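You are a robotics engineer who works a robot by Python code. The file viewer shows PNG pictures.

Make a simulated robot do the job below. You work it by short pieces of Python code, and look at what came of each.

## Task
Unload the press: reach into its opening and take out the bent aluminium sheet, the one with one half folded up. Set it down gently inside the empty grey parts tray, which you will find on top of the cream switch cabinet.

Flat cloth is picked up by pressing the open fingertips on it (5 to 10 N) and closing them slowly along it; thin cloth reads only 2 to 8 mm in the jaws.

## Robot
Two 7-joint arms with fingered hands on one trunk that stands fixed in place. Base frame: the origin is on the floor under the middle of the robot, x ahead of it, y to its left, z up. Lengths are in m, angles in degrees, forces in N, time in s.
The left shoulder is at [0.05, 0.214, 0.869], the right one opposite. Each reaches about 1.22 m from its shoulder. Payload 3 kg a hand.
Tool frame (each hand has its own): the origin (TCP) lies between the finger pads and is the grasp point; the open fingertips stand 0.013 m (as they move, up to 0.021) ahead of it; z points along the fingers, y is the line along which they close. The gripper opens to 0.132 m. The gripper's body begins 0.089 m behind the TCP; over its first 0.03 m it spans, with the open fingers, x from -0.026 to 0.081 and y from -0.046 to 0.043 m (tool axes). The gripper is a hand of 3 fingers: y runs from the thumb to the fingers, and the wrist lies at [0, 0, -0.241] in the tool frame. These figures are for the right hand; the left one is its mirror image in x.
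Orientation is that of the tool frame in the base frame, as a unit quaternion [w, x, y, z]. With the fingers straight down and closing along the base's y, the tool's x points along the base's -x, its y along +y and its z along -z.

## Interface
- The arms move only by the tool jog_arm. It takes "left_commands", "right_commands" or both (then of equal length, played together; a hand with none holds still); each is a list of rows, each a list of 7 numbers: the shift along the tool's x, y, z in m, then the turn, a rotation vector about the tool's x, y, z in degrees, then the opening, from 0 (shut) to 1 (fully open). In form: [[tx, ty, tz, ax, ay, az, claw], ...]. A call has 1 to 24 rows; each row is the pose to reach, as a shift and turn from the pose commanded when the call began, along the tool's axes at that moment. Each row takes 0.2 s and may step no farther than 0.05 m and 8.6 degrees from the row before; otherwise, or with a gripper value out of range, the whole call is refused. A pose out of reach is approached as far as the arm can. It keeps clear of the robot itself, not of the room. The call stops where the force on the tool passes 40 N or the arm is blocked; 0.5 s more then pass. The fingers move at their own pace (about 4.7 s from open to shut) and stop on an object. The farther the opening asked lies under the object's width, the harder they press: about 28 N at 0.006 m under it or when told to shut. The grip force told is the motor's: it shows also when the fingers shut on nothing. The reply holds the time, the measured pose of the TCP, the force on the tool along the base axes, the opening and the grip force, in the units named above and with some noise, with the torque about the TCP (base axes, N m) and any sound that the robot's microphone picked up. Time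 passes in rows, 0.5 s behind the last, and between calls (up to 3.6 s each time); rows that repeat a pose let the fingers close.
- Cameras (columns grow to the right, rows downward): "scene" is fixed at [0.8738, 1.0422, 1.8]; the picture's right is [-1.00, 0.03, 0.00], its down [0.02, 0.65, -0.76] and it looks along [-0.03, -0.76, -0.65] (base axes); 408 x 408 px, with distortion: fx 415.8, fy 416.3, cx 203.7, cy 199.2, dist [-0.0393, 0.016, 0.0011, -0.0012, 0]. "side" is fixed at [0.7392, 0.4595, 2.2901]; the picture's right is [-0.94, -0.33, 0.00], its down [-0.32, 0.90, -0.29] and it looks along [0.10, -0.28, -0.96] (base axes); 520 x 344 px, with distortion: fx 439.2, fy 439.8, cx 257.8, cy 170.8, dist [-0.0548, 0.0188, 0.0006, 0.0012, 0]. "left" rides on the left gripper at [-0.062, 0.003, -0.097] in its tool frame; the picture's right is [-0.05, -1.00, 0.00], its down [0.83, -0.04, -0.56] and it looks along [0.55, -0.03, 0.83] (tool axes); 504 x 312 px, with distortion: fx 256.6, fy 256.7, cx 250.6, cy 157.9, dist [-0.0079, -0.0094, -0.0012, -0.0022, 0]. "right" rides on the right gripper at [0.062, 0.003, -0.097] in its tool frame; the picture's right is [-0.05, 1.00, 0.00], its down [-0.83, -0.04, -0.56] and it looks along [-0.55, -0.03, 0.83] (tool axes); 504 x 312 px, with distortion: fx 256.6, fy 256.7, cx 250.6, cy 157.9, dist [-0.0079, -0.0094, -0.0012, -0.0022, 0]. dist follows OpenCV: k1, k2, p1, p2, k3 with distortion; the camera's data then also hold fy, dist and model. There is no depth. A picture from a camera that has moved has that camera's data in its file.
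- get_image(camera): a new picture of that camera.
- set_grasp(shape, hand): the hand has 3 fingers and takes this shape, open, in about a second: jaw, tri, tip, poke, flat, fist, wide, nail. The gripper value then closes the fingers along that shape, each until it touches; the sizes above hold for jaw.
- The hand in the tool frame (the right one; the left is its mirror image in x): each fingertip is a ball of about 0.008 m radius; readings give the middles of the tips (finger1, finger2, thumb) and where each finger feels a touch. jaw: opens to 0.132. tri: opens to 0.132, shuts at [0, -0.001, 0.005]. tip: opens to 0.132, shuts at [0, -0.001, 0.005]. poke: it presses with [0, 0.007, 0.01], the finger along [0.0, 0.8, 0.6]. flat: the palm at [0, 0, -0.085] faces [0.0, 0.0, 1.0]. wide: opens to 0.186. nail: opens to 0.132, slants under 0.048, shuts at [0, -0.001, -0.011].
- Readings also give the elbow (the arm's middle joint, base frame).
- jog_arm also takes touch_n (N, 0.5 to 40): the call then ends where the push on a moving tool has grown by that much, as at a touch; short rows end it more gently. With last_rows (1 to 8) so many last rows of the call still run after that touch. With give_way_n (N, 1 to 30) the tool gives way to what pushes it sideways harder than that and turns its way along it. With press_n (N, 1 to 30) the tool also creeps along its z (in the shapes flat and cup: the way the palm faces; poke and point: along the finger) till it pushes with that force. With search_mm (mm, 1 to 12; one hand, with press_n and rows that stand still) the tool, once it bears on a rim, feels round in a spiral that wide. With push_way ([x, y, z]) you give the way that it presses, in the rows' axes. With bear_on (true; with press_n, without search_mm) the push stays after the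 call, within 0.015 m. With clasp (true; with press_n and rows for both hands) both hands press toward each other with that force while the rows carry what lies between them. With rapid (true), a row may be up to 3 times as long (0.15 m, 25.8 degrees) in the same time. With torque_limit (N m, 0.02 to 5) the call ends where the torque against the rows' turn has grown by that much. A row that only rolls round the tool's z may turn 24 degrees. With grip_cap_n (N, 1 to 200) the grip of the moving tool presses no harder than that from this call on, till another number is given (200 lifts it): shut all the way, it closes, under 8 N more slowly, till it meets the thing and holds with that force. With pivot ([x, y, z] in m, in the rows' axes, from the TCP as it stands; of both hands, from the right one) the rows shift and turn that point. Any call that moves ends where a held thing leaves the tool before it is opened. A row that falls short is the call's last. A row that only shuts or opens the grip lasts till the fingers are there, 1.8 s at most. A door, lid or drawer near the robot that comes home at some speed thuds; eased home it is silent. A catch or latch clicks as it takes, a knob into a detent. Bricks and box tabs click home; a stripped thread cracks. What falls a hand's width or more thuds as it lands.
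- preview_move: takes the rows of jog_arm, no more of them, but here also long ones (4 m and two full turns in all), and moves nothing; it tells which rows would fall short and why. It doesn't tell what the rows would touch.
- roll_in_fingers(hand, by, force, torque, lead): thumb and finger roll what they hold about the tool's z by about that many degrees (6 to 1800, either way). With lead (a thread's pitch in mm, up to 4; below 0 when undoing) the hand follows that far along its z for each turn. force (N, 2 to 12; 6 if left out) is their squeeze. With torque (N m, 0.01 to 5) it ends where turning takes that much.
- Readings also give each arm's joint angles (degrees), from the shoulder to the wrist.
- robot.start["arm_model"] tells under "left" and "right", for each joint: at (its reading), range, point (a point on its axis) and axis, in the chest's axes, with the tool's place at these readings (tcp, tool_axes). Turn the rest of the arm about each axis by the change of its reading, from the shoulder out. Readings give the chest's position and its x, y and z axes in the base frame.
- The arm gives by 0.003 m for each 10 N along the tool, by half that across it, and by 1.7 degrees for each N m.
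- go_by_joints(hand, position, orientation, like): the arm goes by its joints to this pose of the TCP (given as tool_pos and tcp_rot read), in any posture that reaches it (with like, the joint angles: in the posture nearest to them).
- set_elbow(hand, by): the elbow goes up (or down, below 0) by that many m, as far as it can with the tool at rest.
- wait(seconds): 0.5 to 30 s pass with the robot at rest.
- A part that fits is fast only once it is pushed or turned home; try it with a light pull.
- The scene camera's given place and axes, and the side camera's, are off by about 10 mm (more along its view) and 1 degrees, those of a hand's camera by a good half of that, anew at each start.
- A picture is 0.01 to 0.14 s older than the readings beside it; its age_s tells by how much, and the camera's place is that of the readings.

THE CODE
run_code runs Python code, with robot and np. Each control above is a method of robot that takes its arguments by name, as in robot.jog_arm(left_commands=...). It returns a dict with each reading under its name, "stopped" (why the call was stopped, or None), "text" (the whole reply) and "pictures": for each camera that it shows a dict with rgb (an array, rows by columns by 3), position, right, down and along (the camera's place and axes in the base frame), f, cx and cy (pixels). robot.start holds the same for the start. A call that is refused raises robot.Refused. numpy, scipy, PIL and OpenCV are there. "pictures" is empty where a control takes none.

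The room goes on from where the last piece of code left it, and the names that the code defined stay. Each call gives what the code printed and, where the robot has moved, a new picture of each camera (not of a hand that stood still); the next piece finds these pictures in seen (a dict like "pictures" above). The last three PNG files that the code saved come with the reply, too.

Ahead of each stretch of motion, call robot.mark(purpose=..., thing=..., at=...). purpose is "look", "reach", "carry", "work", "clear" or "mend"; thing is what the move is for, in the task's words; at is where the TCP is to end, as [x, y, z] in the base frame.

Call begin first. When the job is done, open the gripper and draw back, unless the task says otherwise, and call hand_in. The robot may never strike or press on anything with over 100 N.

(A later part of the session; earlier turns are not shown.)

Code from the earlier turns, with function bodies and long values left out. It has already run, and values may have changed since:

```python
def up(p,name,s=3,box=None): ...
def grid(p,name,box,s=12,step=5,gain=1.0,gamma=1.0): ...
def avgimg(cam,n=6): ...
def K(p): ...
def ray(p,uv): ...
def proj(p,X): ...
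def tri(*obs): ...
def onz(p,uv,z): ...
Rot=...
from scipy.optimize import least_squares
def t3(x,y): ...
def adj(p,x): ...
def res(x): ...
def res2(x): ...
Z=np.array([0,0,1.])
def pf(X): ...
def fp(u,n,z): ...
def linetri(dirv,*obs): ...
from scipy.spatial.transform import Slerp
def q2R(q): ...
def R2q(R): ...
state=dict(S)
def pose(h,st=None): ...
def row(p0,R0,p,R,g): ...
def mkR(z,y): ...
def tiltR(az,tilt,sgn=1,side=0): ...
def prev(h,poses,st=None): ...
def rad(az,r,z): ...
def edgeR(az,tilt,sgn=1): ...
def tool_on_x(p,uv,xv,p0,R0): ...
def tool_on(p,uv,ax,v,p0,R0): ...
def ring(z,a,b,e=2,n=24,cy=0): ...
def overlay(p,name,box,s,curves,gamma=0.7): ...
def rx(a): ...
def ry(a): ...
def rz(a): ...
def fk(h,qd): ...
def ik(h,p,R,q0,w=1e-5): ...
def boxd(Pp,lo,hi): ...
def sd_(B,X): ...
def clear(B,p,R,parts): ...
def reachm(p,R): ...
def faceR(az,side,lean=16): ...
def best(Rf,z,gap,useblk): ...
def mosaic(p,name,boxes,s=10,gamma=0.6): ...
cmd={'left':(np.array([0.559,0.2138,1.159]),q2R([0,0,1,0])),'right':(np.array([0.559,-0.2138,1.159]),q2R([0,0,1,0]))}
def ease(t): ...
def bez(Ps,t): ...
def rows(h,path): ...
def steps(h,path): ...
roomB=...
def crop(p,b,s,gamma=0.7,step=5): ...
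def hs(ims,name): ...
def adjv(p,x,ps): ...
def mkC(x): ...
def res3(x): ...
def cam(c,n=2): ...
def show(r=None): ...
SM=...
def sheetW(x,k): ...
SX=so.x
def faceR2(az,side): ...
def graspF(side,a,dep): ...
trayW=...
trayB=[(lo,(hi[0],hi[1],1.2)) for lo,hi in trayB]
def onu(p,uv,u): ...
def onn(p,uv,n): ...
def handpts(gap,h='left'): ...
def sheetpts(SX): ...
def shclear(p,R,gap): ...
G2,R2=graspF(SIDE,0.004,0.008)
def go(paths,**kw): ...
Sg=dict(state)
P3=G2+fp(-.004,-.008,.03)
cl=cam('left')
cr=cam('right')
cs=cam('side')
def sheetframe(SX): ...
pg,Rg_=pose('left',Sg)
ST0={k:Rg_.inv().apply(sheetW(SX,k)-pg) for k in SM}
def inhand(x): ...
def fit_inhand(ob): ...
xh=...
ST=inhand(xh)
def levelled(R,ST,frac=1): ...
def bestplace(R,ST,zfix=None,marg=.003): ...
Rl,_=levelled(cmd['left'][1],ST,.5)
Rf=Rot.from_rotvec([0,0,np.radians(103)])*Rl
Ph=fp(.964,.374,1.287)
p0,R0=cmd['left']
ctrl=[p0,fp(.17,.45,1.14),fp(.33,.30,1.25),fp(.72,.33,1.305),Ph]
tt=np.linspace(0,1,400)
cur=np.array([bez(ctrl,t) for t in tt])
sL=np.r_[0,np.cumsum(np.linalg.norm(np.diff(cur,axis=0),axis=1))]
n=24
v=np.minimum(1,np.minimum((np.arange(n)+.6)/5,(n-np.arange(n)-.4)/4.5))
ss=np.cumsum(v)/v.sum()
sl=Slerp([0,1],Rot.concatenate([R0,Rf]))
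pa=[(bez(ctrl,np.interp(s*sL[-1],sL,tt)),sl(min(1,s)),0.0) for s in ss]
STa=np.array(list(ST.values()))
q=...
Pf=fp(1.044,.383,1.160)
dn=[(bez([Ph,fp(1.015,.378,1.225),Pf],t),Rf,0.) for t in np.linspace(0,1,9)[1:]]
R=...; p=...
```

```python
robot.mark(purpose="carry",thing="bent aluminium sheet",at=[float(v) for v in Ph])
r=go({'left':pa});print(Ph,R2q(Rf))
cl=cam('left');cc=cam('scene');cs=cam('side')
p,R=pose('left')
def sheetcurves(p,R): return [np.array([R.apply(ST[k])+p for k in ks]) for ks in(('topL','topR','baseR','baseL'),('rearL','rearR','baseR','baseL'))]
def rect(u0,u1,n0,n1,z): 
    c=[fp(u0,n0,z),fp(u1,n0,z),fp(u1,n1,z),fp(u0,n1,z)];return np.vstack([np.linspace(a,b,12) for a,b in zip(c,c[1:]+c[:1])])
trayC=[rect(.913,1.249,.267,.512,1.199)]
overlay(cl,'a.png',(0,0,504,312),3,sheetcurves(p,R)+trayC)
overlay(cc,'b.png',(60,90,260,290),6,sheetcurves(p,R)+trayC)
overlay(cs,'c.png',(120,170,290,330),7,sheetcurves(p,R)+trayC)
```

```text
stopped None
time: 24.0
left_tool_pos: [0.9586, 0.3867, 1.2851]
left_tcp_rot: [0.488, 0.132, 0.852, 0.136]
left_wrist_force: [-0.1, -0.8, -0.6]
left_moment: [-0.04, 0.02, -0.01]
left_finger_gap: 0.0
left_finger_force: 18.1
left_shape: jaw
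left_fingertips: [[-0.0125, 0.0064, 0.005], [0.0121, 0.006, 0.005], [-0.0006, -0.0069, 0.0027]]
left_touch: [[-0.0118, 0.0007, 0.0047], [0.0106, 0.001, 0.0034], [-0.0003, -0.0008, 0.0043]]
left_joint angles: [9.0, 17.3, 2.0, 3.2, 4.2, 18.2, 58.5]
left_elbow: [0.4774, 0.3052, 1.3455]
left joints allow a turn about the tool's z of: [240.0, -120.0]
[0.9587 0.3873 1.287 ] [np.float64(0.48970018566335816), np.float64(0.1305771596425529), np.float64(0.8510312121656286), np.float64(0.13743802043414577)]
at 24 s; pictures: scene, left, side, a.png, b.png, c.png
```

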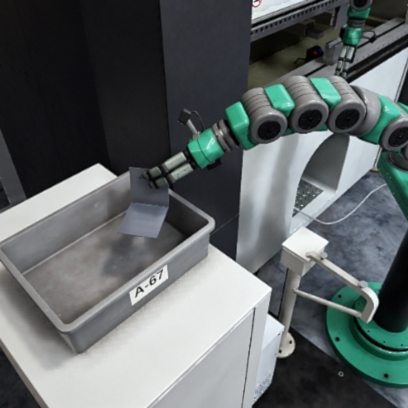

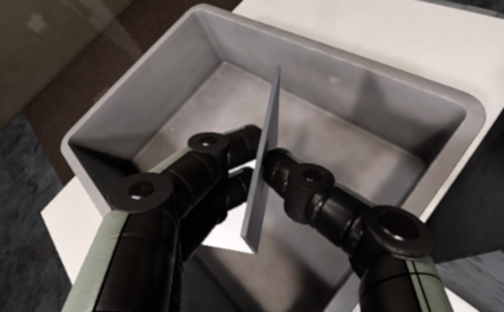

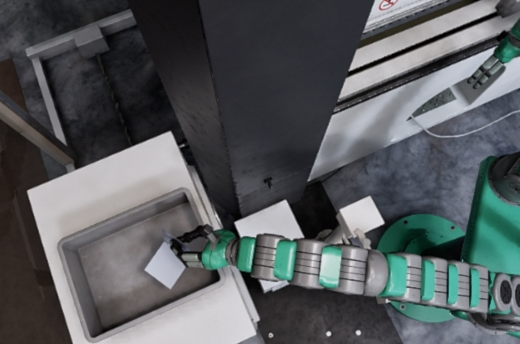

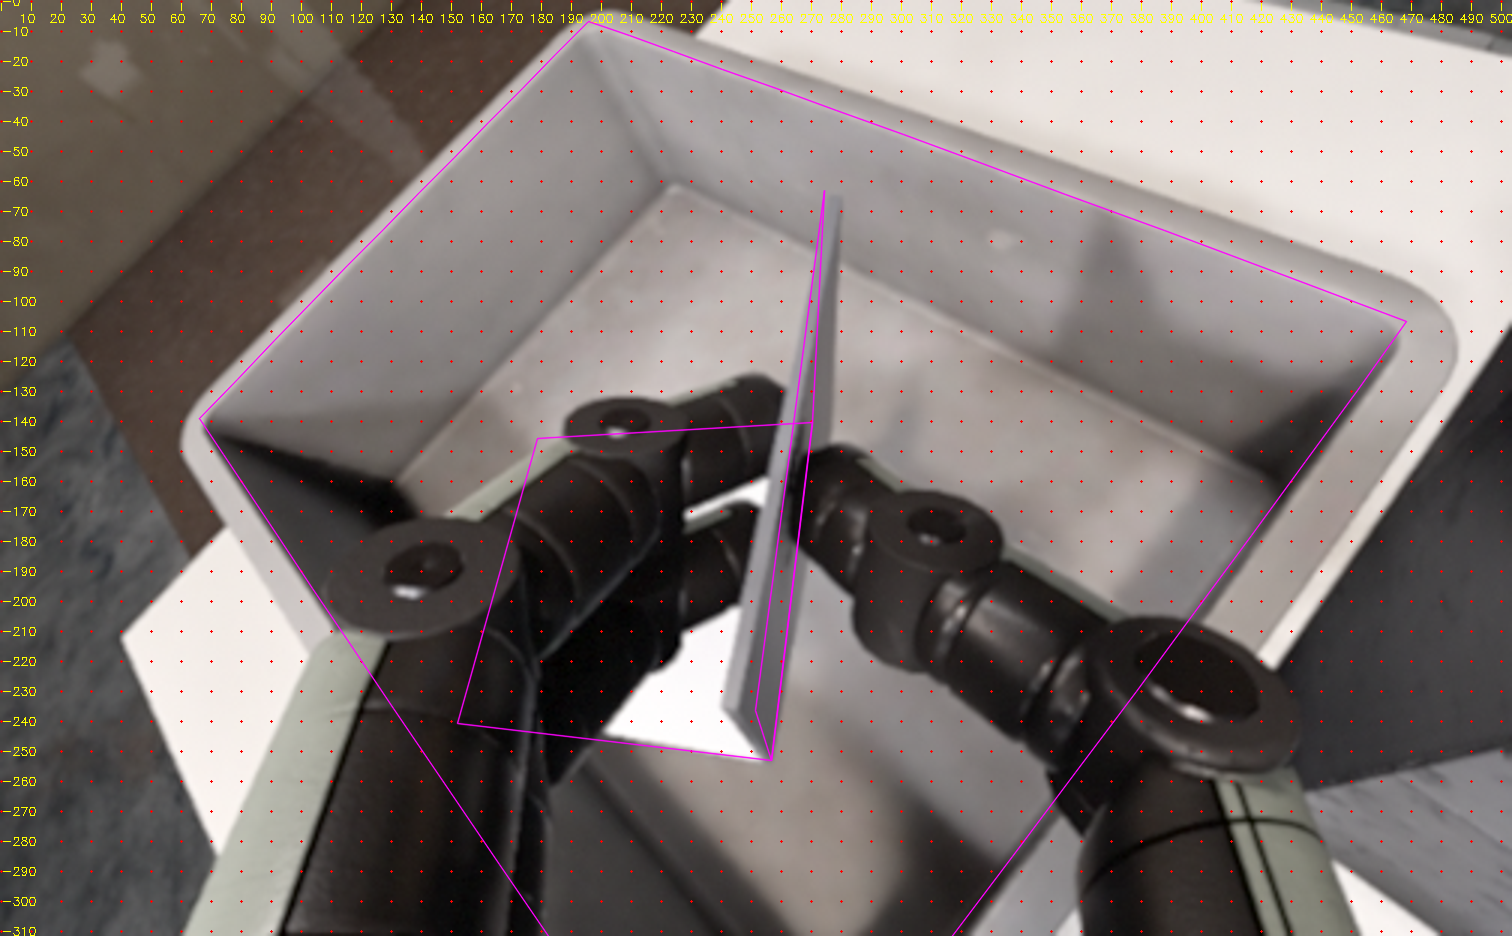

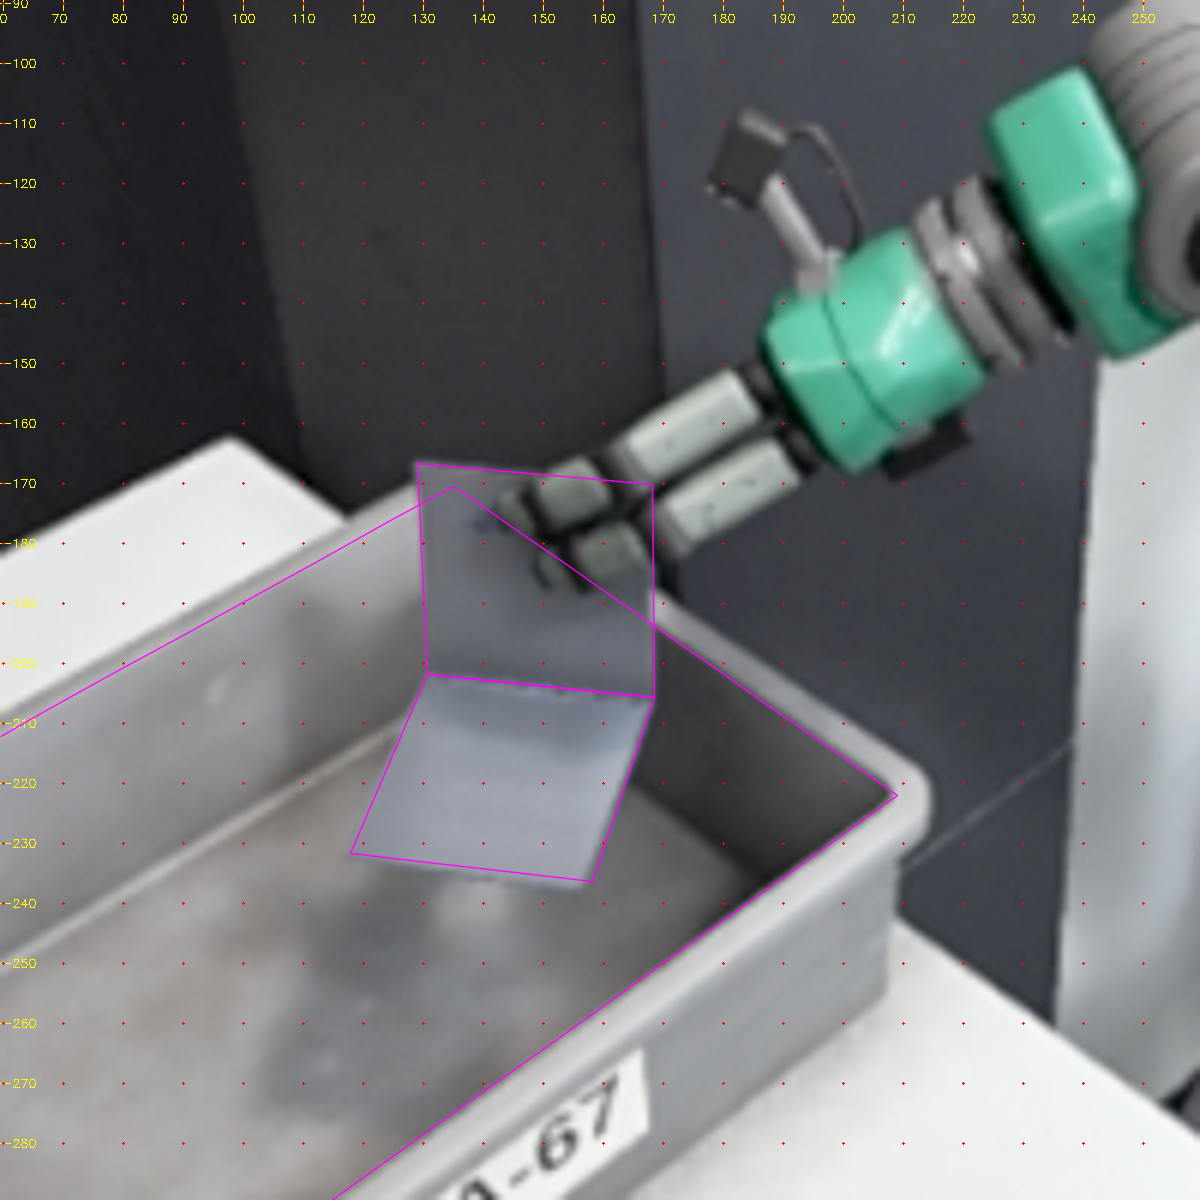

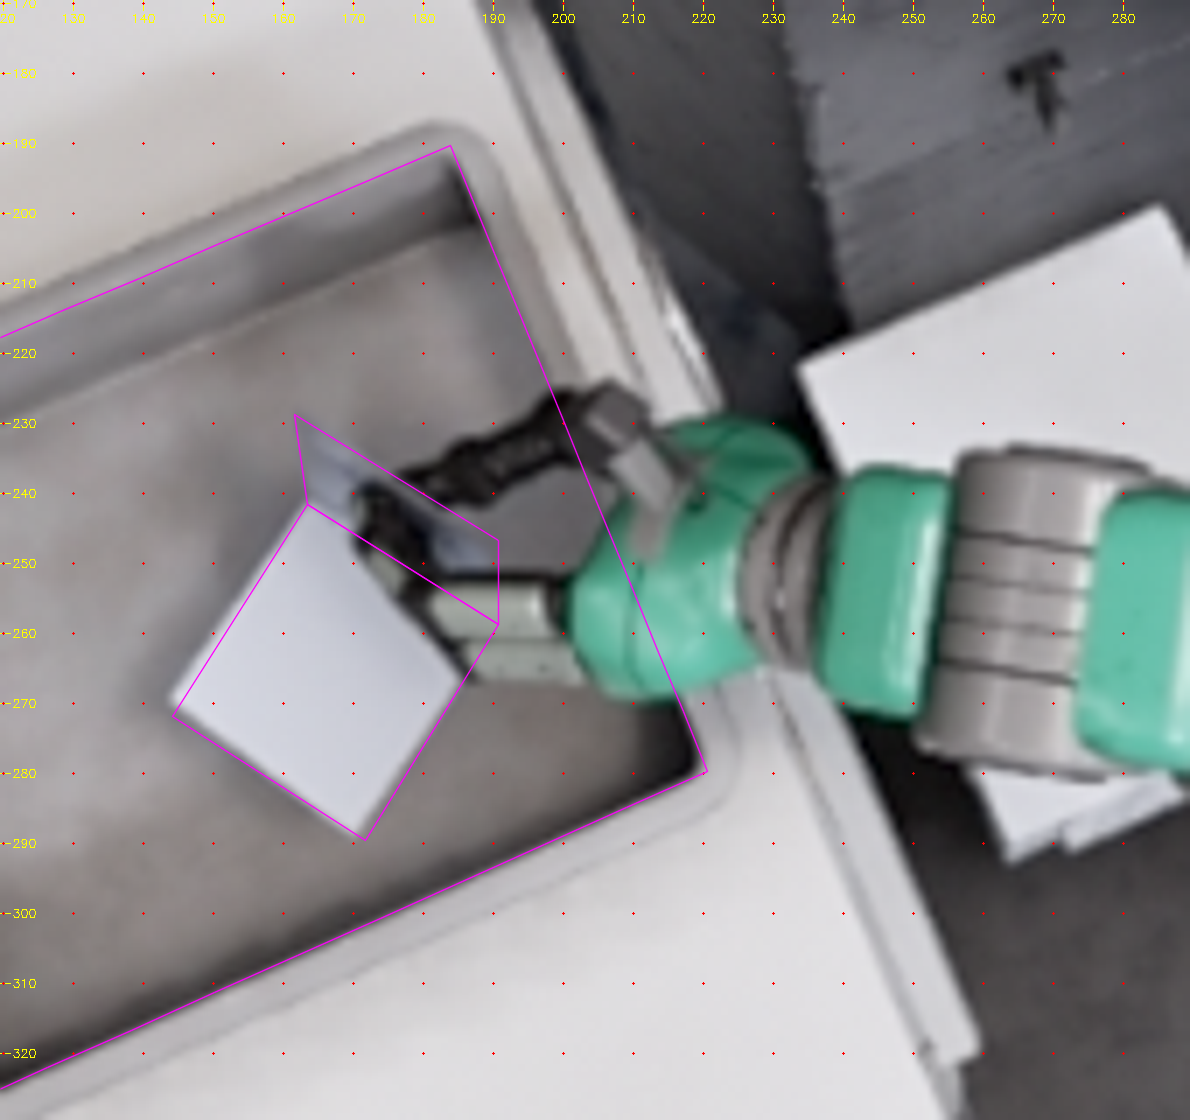

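```python
xh=fit_inhand([(cl,'topL',(243,236),1),(cl,'topR',(278,65),1),(cl,'baseL',(257,253),1),(cc,'rearL',(157.5,237.5),.7),(cc,'rearR',(118,232),.7),(cc,'topR',(129,166.5),.7),(cs,'rearR',(143.5,269.5),.7),(cs,'rearL',(171,288.5),.7)])
ST=inhand(xh);STa=np.array(list(ST.values()));p,R=pose('left')
for k,v in ST.items(): print(k,pf(R.apply(v)))
print(levelled(R,ST)[1])
hp=handpts(0)
cur=[R.apply(c[:,:3])+p for c in hp['palm'].reshape(11,40,4)[::3]]+[R.apply(c[:,:3])+p for c in hp['neck'].reshape(11,32,4)[::5]]
overlay(cc,'b.png',(140,90,270,210),9,cur)
overlay(cs,'c.png',(165,205,275,295),11,cur)
for du,dn_ in[(0,0),(.003,0),(.004,-.002),(.002,.002),(.005,-.004)]:
    P_=fp(1.044+du,.383+dn_,1.160);print(du,dn_,round(reachm(P_,Rf),4),clear(trayB,P_,Rf,handpts(.03)))
```

```text
[ 0.0015 -0.0023 -0.001 ] [11.1737 -0.572  -0.4653] [-0.1 -0.3 -0.7 -0.6 -0.3  0.4 -0.8  0.  -0.7 -0.2  0.3  0.2  0.6 -0.
 -0.3  0.1  1.5 -2.3 -1. ]
topL [-0.0203 -0.0238  0.0163]
topR [0.0222 0.0439 0.0139]
baseL [-0.0055 -0.0357 -0.0585]
baseR [ 0.037   0.032  -0.0609]
rearL [ 0.0651 -0.0801 -0.0647]
rearR [ 0.1075 -0.0124 -0.0671]
4.5598508752250515
0 0 0.0056 {'fing': 0.0302, 'palm': 0.0148, 'neck': 0.0109, 'wrist': 0.0196, 'blk': 0.0131, 'cam': 0.0631}
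0.003 0 0.0032 {'fing': 0.0302, 'palm': 0.0176, 'neck': 0.0127, 'wrist': 0.0184, 'blk': 0.0131, 'cam': 0.0647}
0.004 -0.002 0.0033 {'fing': 0.0283, 'palm': 0.0185, 'neck': 0.0133, 'wrist': 0.0181, 'blk': 0.0111, 'cam': 0.0653}
0.002 0.002 0.0031 {'fing': 0.0322, 'palm': 0.0167, 'neck': 0.012, 'wrist': 0.0188, 'blk': 0.0151, 'cam': 0.0642}
0.005 -0.004 0.0033 {'fing': 0.0263, 'palm': 0.0195, 'neck': 0.0138, 'wrist': 0.0177, 'blk': 0.0091, 'cam': 0.0659}
at 24 s; pictures: b.png, c.png
```

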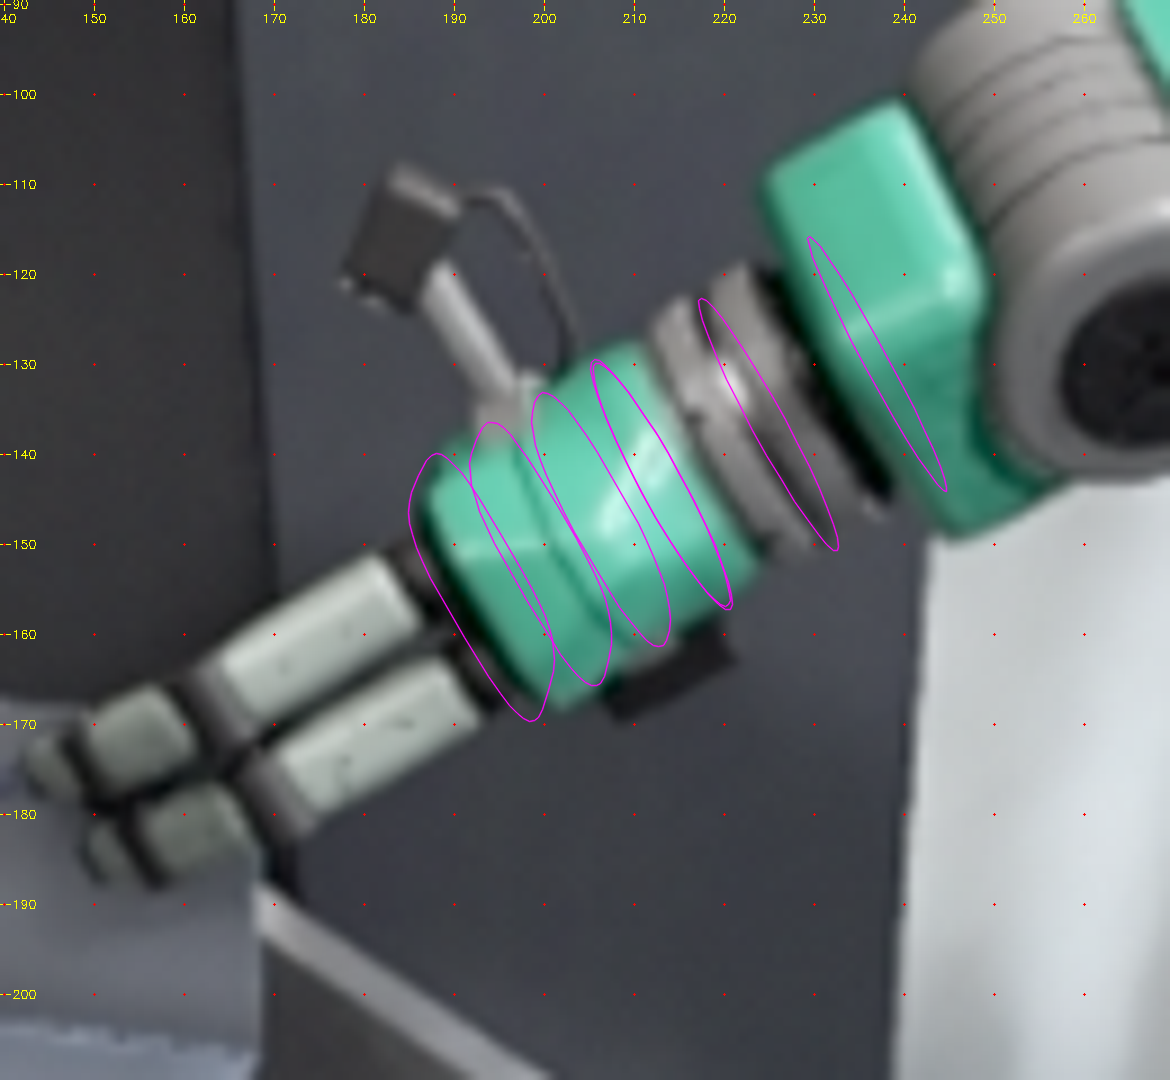

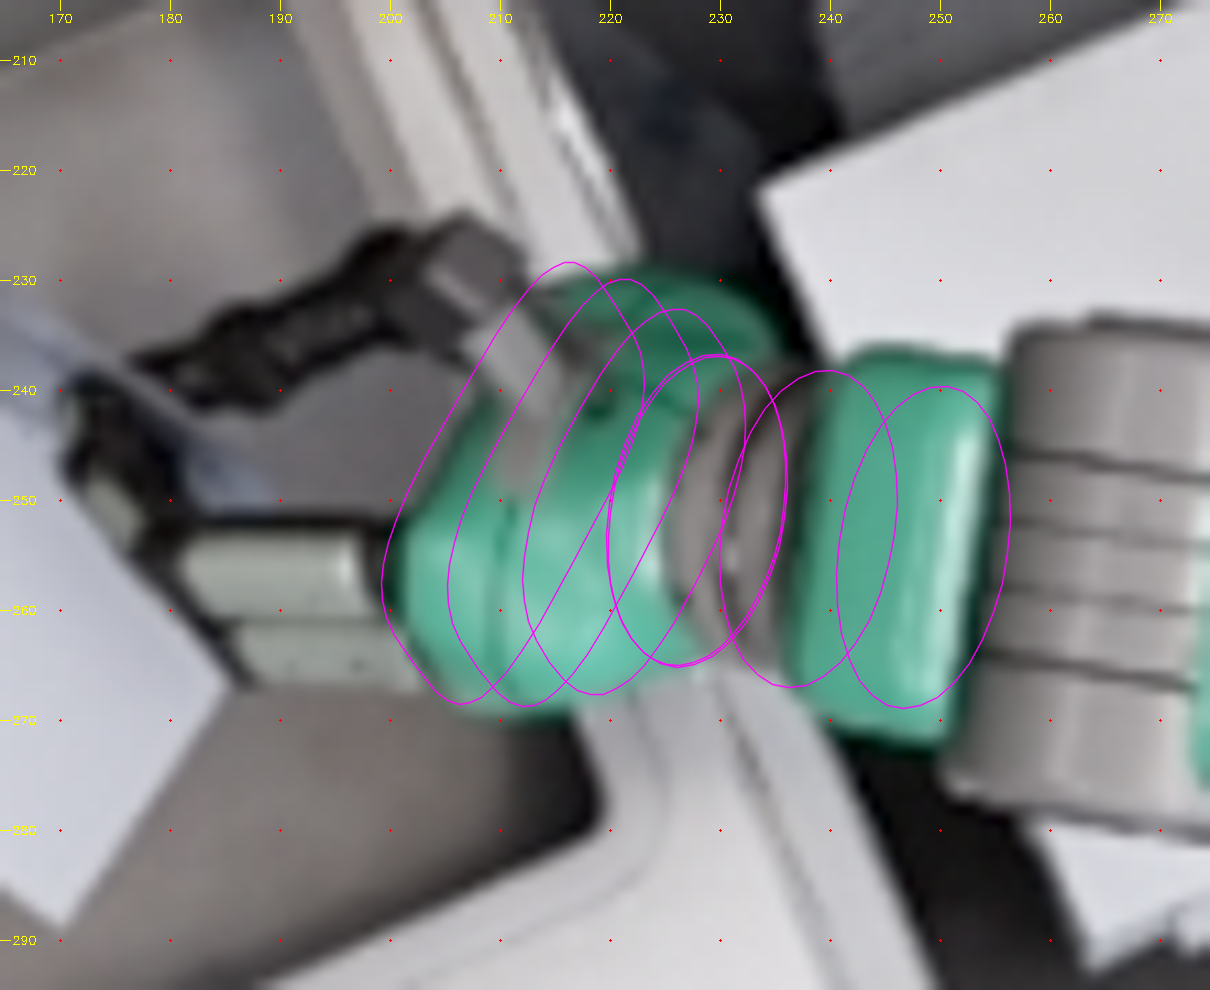

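```python
P1=fp(1.0365,.380,1.183);Pf=fp(1.0495,.381,1.156)
n=10
dn=[(bez([Ph,fp(1.008,.378,1.237),P1],ease(i/n)),Rf,0.) for i in range(1,n+1)]
d2=[(P1+(Pf-P1)*i/12,Rf,0.) for i in range(1,13)]
print([round(reachm(p,R),4) for p,R,g in dn+d2])
pv=robot.preview_move(left_commands=rows('left',dn+d2))['text'];print(pv);assert pv.startswith('every')
robot.mark(purpose="carry",thing="bent aluminium sheet",at=[float(v) for v in fp(1.047,.381,1.161)])
r=go({'left':dn})
if not r['stopped'] and np.linalg.norm(pose('left')[0]-P1)<.005:
    r=go({'left':d2},touch_n=2.5)
print(pf(pose('left')[0]))
cl=cam('left');cc=cam('scene');cs=cam('side');p,R=pose('left')
overlay(cl,'a.png',(0,0,504,312),3,sheetcurves(p,R))
overlay(cc,'b.png',(60,140,280,320),6,sheetcurves(p,R)+trayC)
overlay(cs,'c.png',(100,170,290,330),7,sheetcurves(p,R)+trayC)
```

```text
[np.float64(0.0092), np.float64(0.0084), np.float64(0.0074), np.float64(0.0062), np.float64(0.0052), np.float64(0.0044), np.float64(0.0038), np.float64(0.0036), np.float64(0.0035), np.float64(0.0034), np.float64(0.0035), np.float64(0.0036), np.float64(0.0036), np.float64(0.0036), np.float64(0.0037), np.float64(0.0037), np.float64(0.0037), np.float64(0.0037), np.float64(0.0037), np.float64(0.0037), np.float64(0.0036), np.float64(0.0036)]
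every row is in reach
left fingertips at the last pose, as now bent (base frame): [[1.036, 0.442, 1.165], [1.025, 0.451, 1.146], [1.028, 0.434, 1.152]]
stopped None
time: 26.3
left_tool_pos: [1.0182, 0.4311, 1.184]
left_tcp_rot: [0.489, 0.132, 0.852, 0.137]
left_wrist_force: [-0.1, -0.3, -0.9]
left_moment: [-0.04, 0.01, 0.06]
left_finger_gap: 0.0
left_finger_force: 18.0
left_shape: jaw
left_fingertips: [[-0.0125, 0.0064, 0.005], [0.0121, 0.006, 0.005], [-0.0006, -0.0069, 0.0027]]
left_touch: [[-0.0128, 0.0016, 0.0043], [0.0111, 0.0018, 0.0042], [0.0004, -0.0012, 0.0039]]
left_joint angles: [7.9, 23.3, 4.5, -1.6, 8.2, 18.7, 53.7]
left_elbow: [0.5414, 0.3346, 1.2401]
left joints allow a turn about the tool's z of: [230.0, -120.0]
stopped stopped in row 11 (left hand): the force on the tool changed by as much as was asked; the commanded pose now lies on the row's line, as far along as the tool got
time: 29.1
left_tool_pos: [1.0217, 0.4375, 1.1624]
left_tcp_rot: [0.489, 0.132, 0.851, 0.138]
left_wrist_force: [1.4, -0.2, 1.4]
left_moment: [0.04, 0.0, 0.01]
left_finger_gap: 0.0
left_finger_force: 17.9
left_shape: jaw
left_fingertips: [[-0.0116, 0.0052, 0.0046], [0.0118, 0.0068, 0.0047], [-0.0006, -0.0069, 0.0027]]
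left_touch: [[-0.0109, 0.0003, 0.0046], [0.0113, 0.0013, 0.0041], [0.0003, -0.0008, 0.004]]
left_joint angles: [7.8, 23.2, 4.9, -0.5, 9.0, 17.3, 52.1]
left_elbow: [0.541, 0.335, 1.2345]
left joints allow a turn about the tool's z of: [230.0, -120.0]
stopped in row 11 (left hand): the force on the tool changed by as much as was asked; the commanded pose now lies on the row's line, as far along as the tool got
[1.0443 0.3805 1.1624]
at 29 s; pictures: scene, left, side, a.png, b.png, c.png
```

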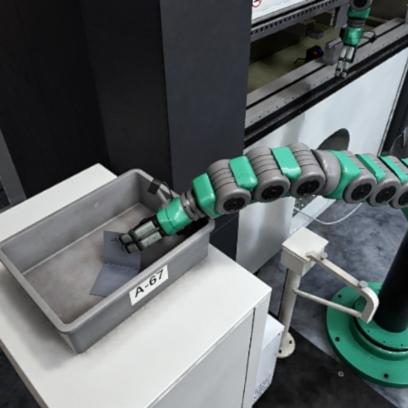

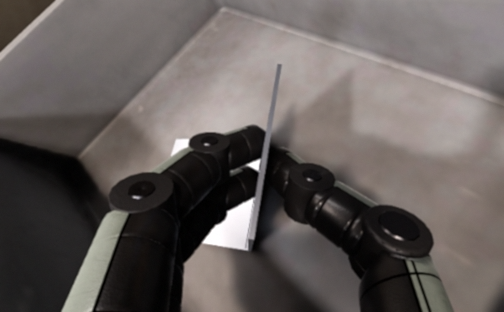

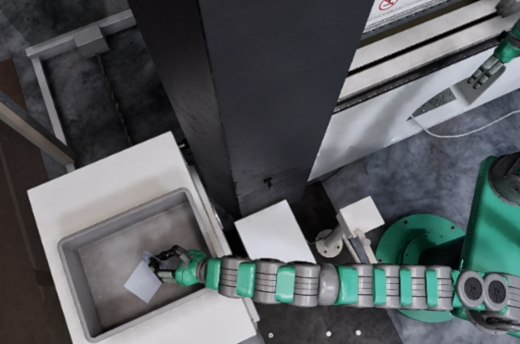

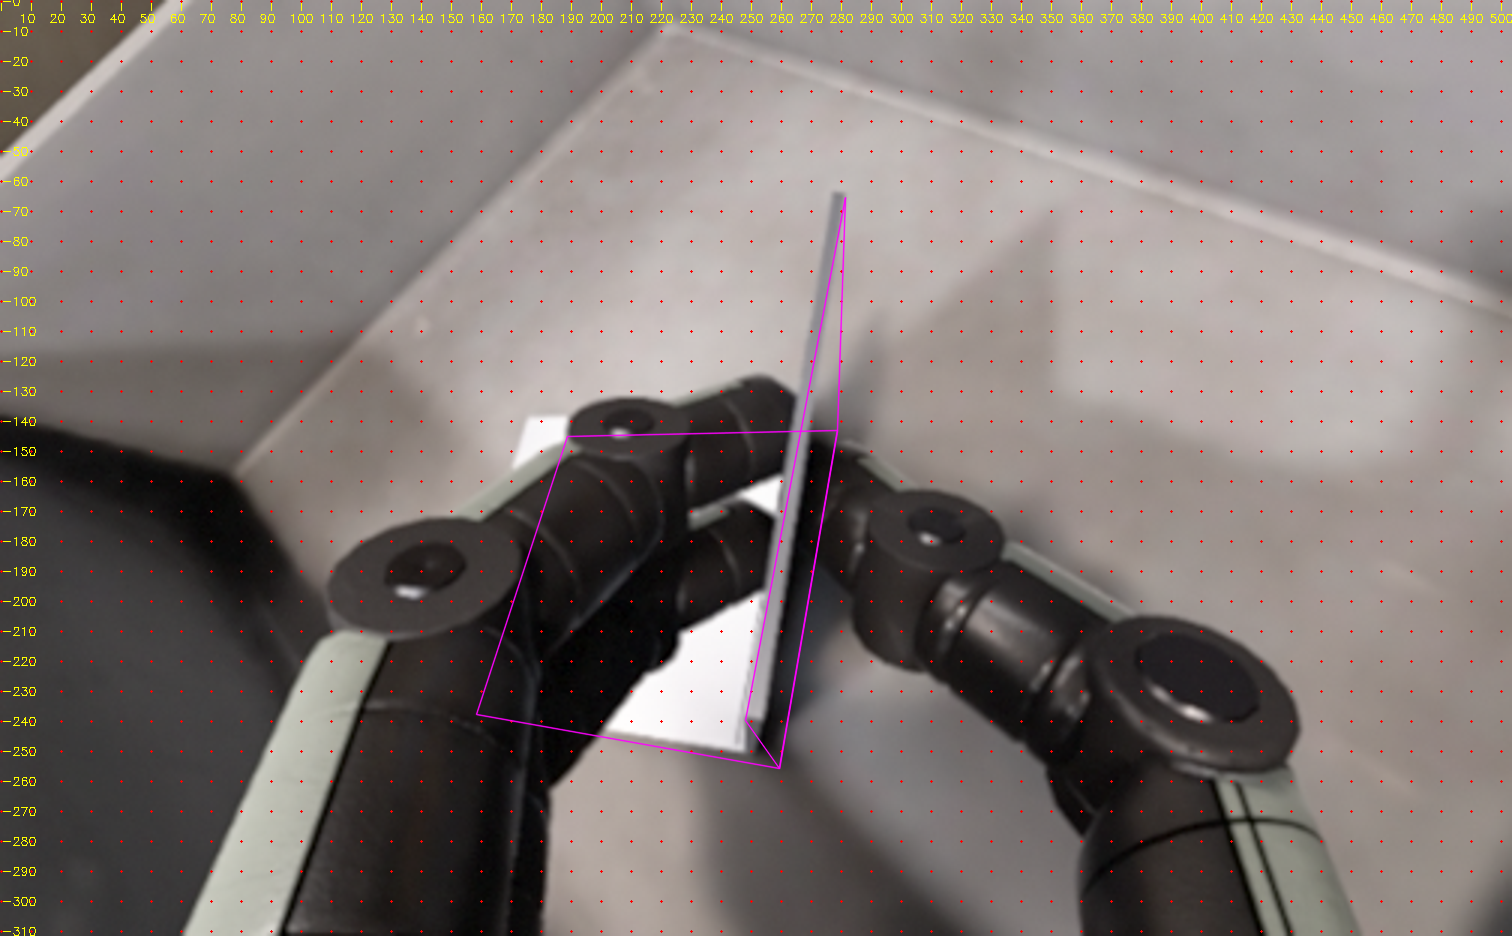

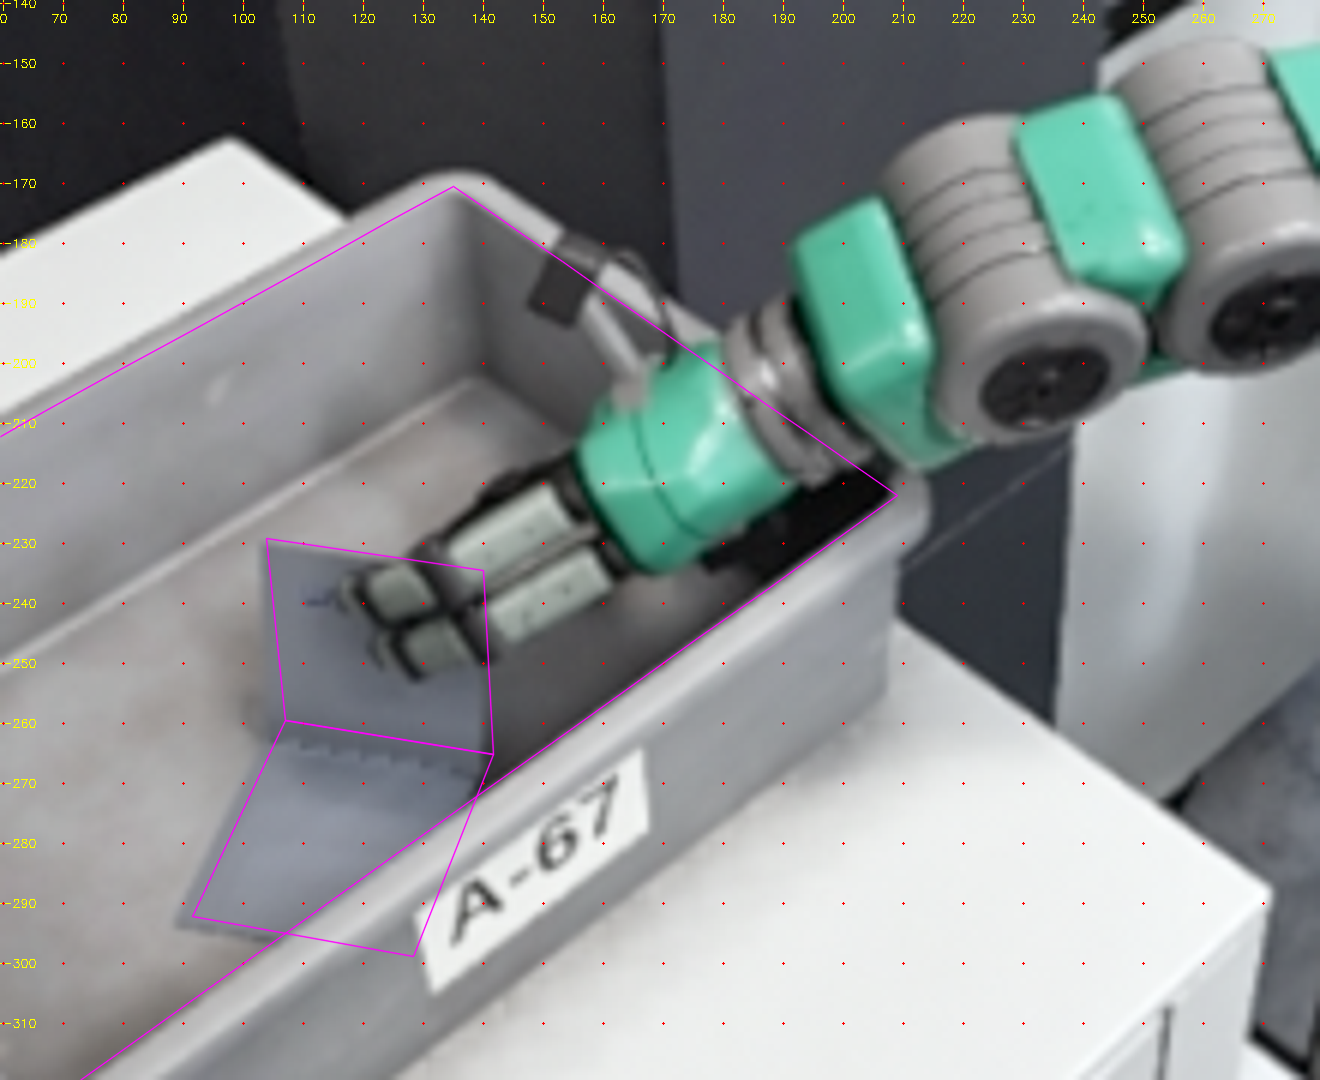

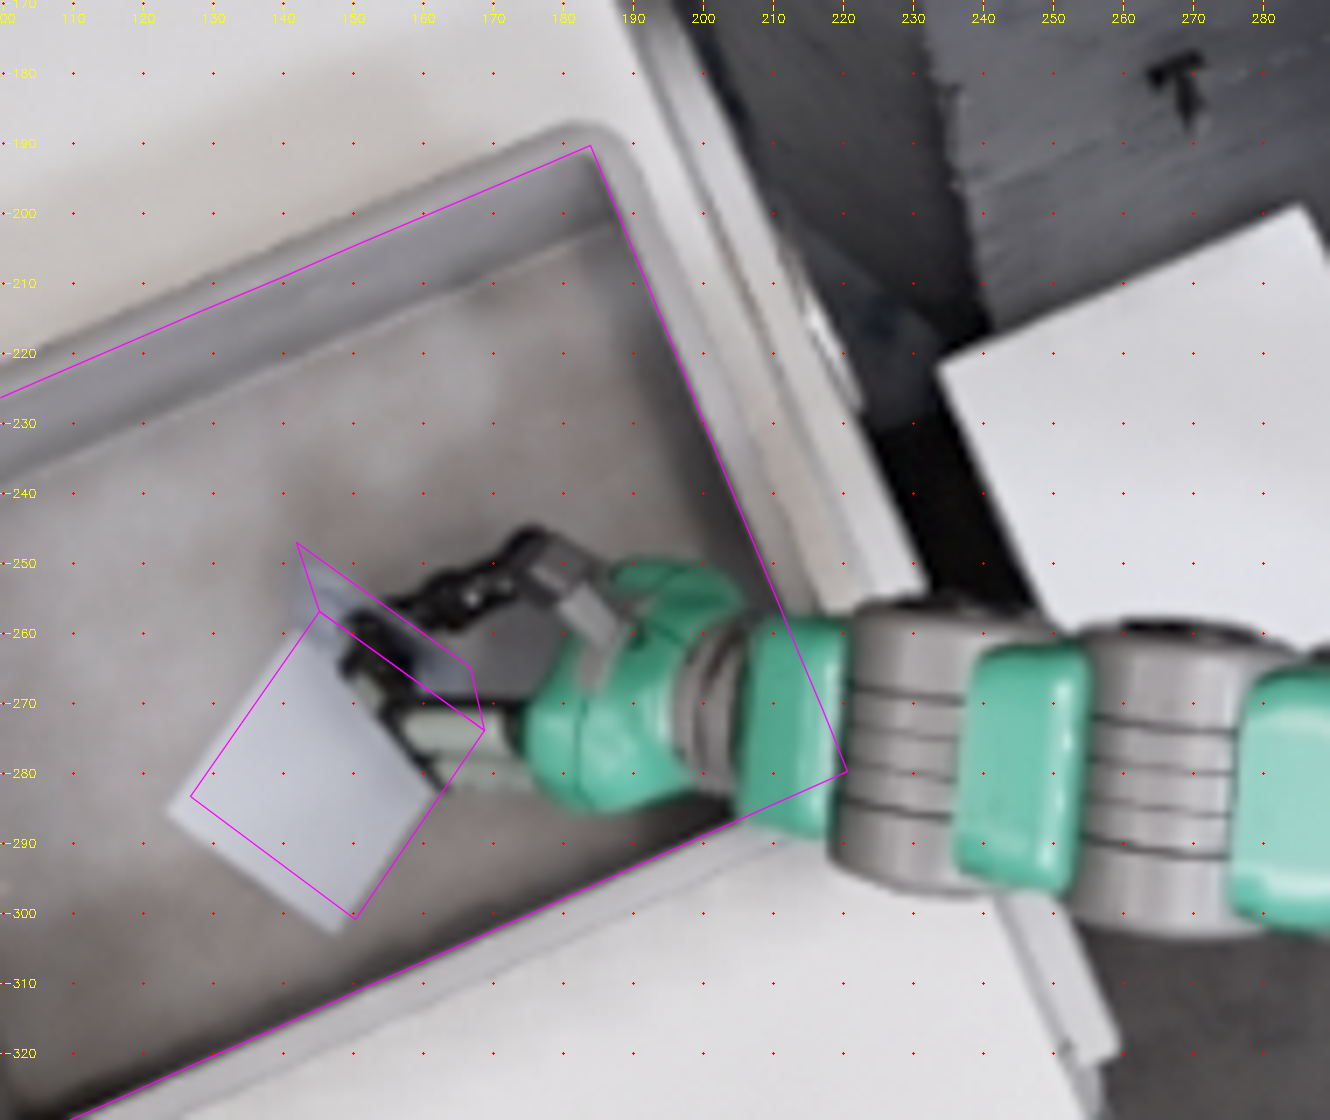

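```python
p0,R0=cmd['left']
Pe=fp(.80,.31,1.33);n=16
ctrl=[p0,p0+fp(-.042,-.003,.08),fp(.93,.365,1.325),Pe]
pa=[(bez(ctrl,ease(i/n)),R0,0.3+0.7*i/n) for i in range(1,n+1)]
print([(round(float(reachm(p,R)),3),min(clear(trayB+roomB,p,R,handpts(g*.132)).values())) for p,R,g in pa],steps('left',pa))
pv=robot.preview_move(left_commands=rows('left',pa))['text'];print(pv);assert pv.startswith('every')
robot.mark(purpose="clear",thing="bent aluminium sheet",at=[float(v) for v in Pe])
r=go({'left':[(p0,R0,0.3)]})
if not r['stopped'] and state['left_finger_gap']>0.03:
    r=go({'left':pa})
cl=cam('left');cc=cam('scene');cs=cam('side')
overlay(cc,'b.png',(0,120,280,370),4,trayC)
overlay(cs,'c.png',(40,170,290,344),5,trayC)
```

```text
[(0.005, 0.0104), (0.006, 0.011), (0.006, 0.0148), (0.008, 0.02), (0.01, 0.0224), (0.014, 0.0288), (0.019, 0.0371), (0.027, 0.0456), (0.037, 0.0602), (0.049, 0.0783), (0.063, 0.0992), (0.078, 0.1202), (0.092, 0.1314), (0.104, 0.1375), (0.113, 0.1421), (0.116, 0.144)] (np.float64(0.029455966025187498), np.float64(0.0))
every row is in reach
left fingertips at the last pose, as now bent (base frame): [[0.807, 0.323, 1.339], [0.796, 0.334, 1.321], [0.799, 0.316, 1.327]]
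stopped None
time: 30.6
left_tool_pos: [1.0217, 0.4375, 1.1624]
left_tcp_rot: [0.489, 0.132, 0.851, 0.137]
left_wrist_force: [-0.2, 0.7, 0.2]
left_mean force: [0.08, -0.17, 0.44]
left_moment: [-0.01, 0.0, 0.0]
left_finger_gap: 0.039
left_finger_force: 0.1
left_shape: jaw
left_fingertips: [[-0.0121, 0.028, 0.0048], [0.0122, 0.0285, 0.0057], [0.0005, -0.0274, 0.0039]]
left_joint angles: [7.8, 23.2, 4.9, -0.5, 9.0, 17.3, 52.1]
left_elbow: [0.541, 0.335, 1.2345]
left joints allow a turn about the tool's z of: [230.0, -120.0]
stopped None
time: 34.3
left_tool_pos: [0.7964, 0.324, 1.3303]
left_tcp_rot: [0.489, 0.132, 0.851, 0.138]
left_wrist_force: [0.4, 0.1, -0.9]
left_moment: [0.02, 0.01, 0.0]
left_finger_gap: 0.1311
left_finger_force: 0.0
left_shape: jaw
left_fingertips: [[-0.0121, 0.0739, 0.0044], [0.0116, 0.0742, 0.0057], [-0.0004, -0.074, 0.0041]]
left_joint angles: [7.4, 5.5, 1.1, 17.0, 0.0, 11.6, 63.2]
left_elbow: [0.303, 0.2575, 1.4675]
left joints allow a turn about the tool's z of: [250.0, -130.0]
at 34 s; pictures: scene, left, side, b.png, c.png
```

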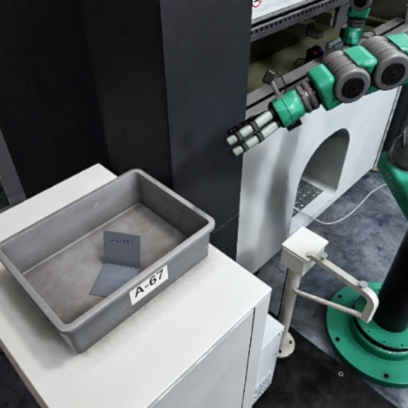

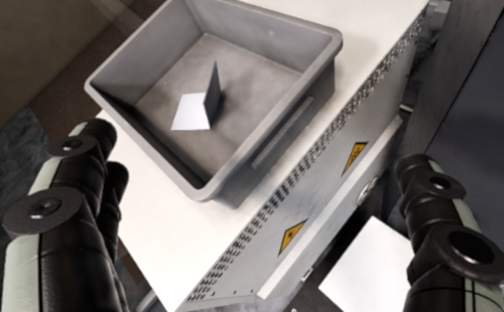

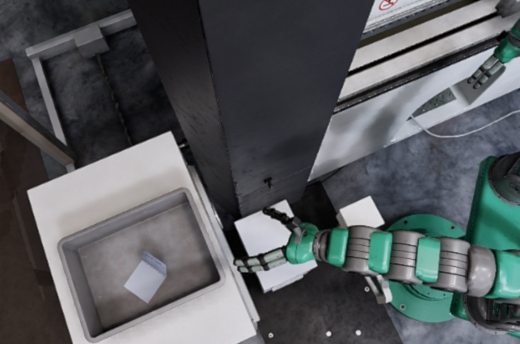

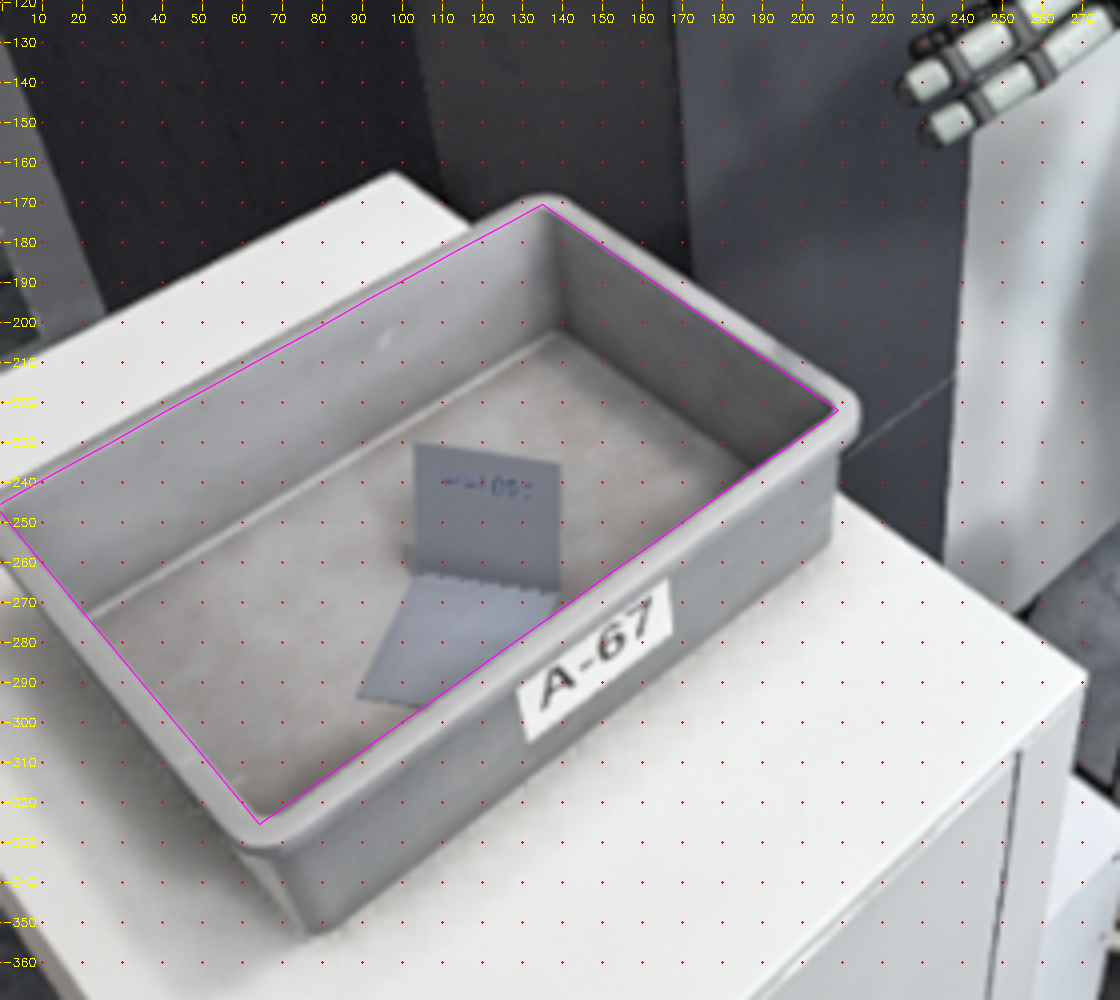

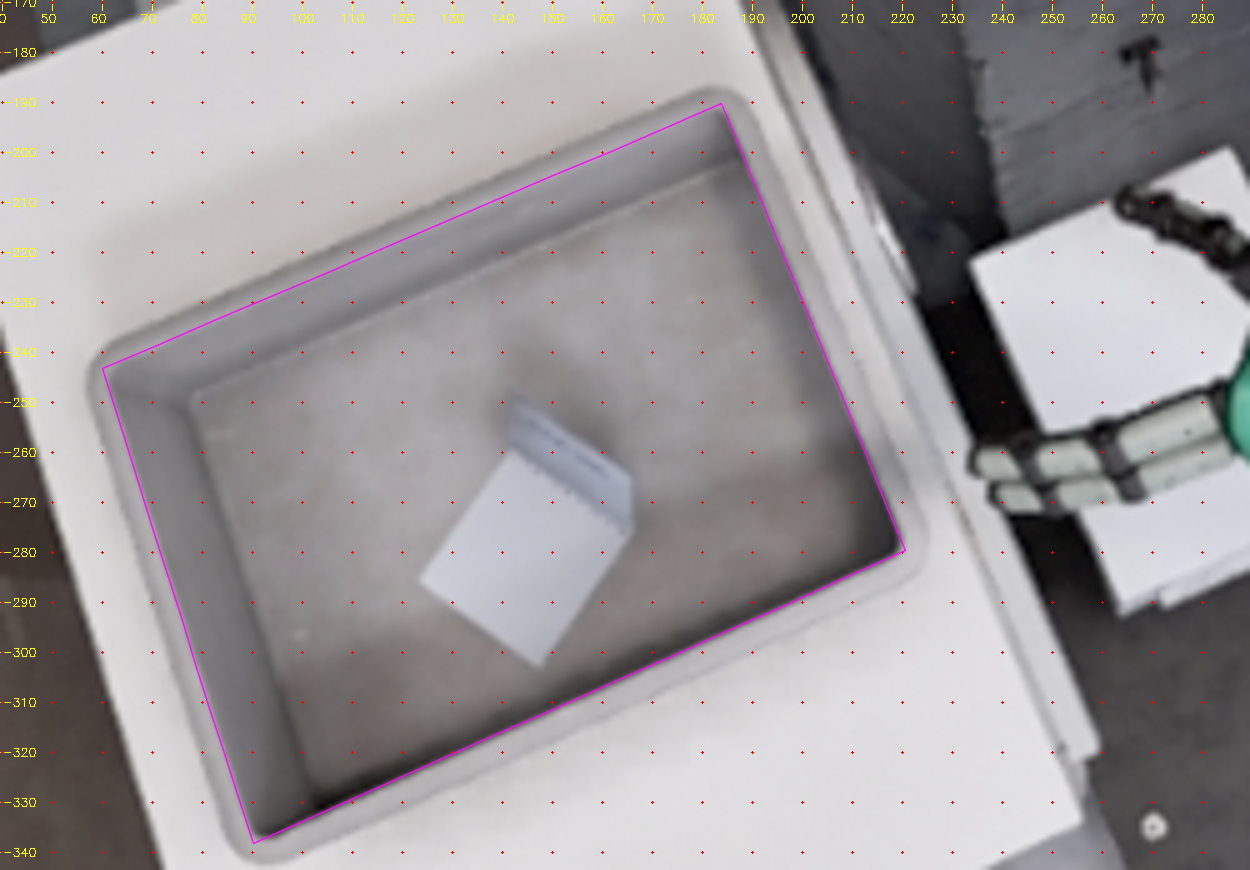

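Request:
hand_in()

```text
Handed in.
```

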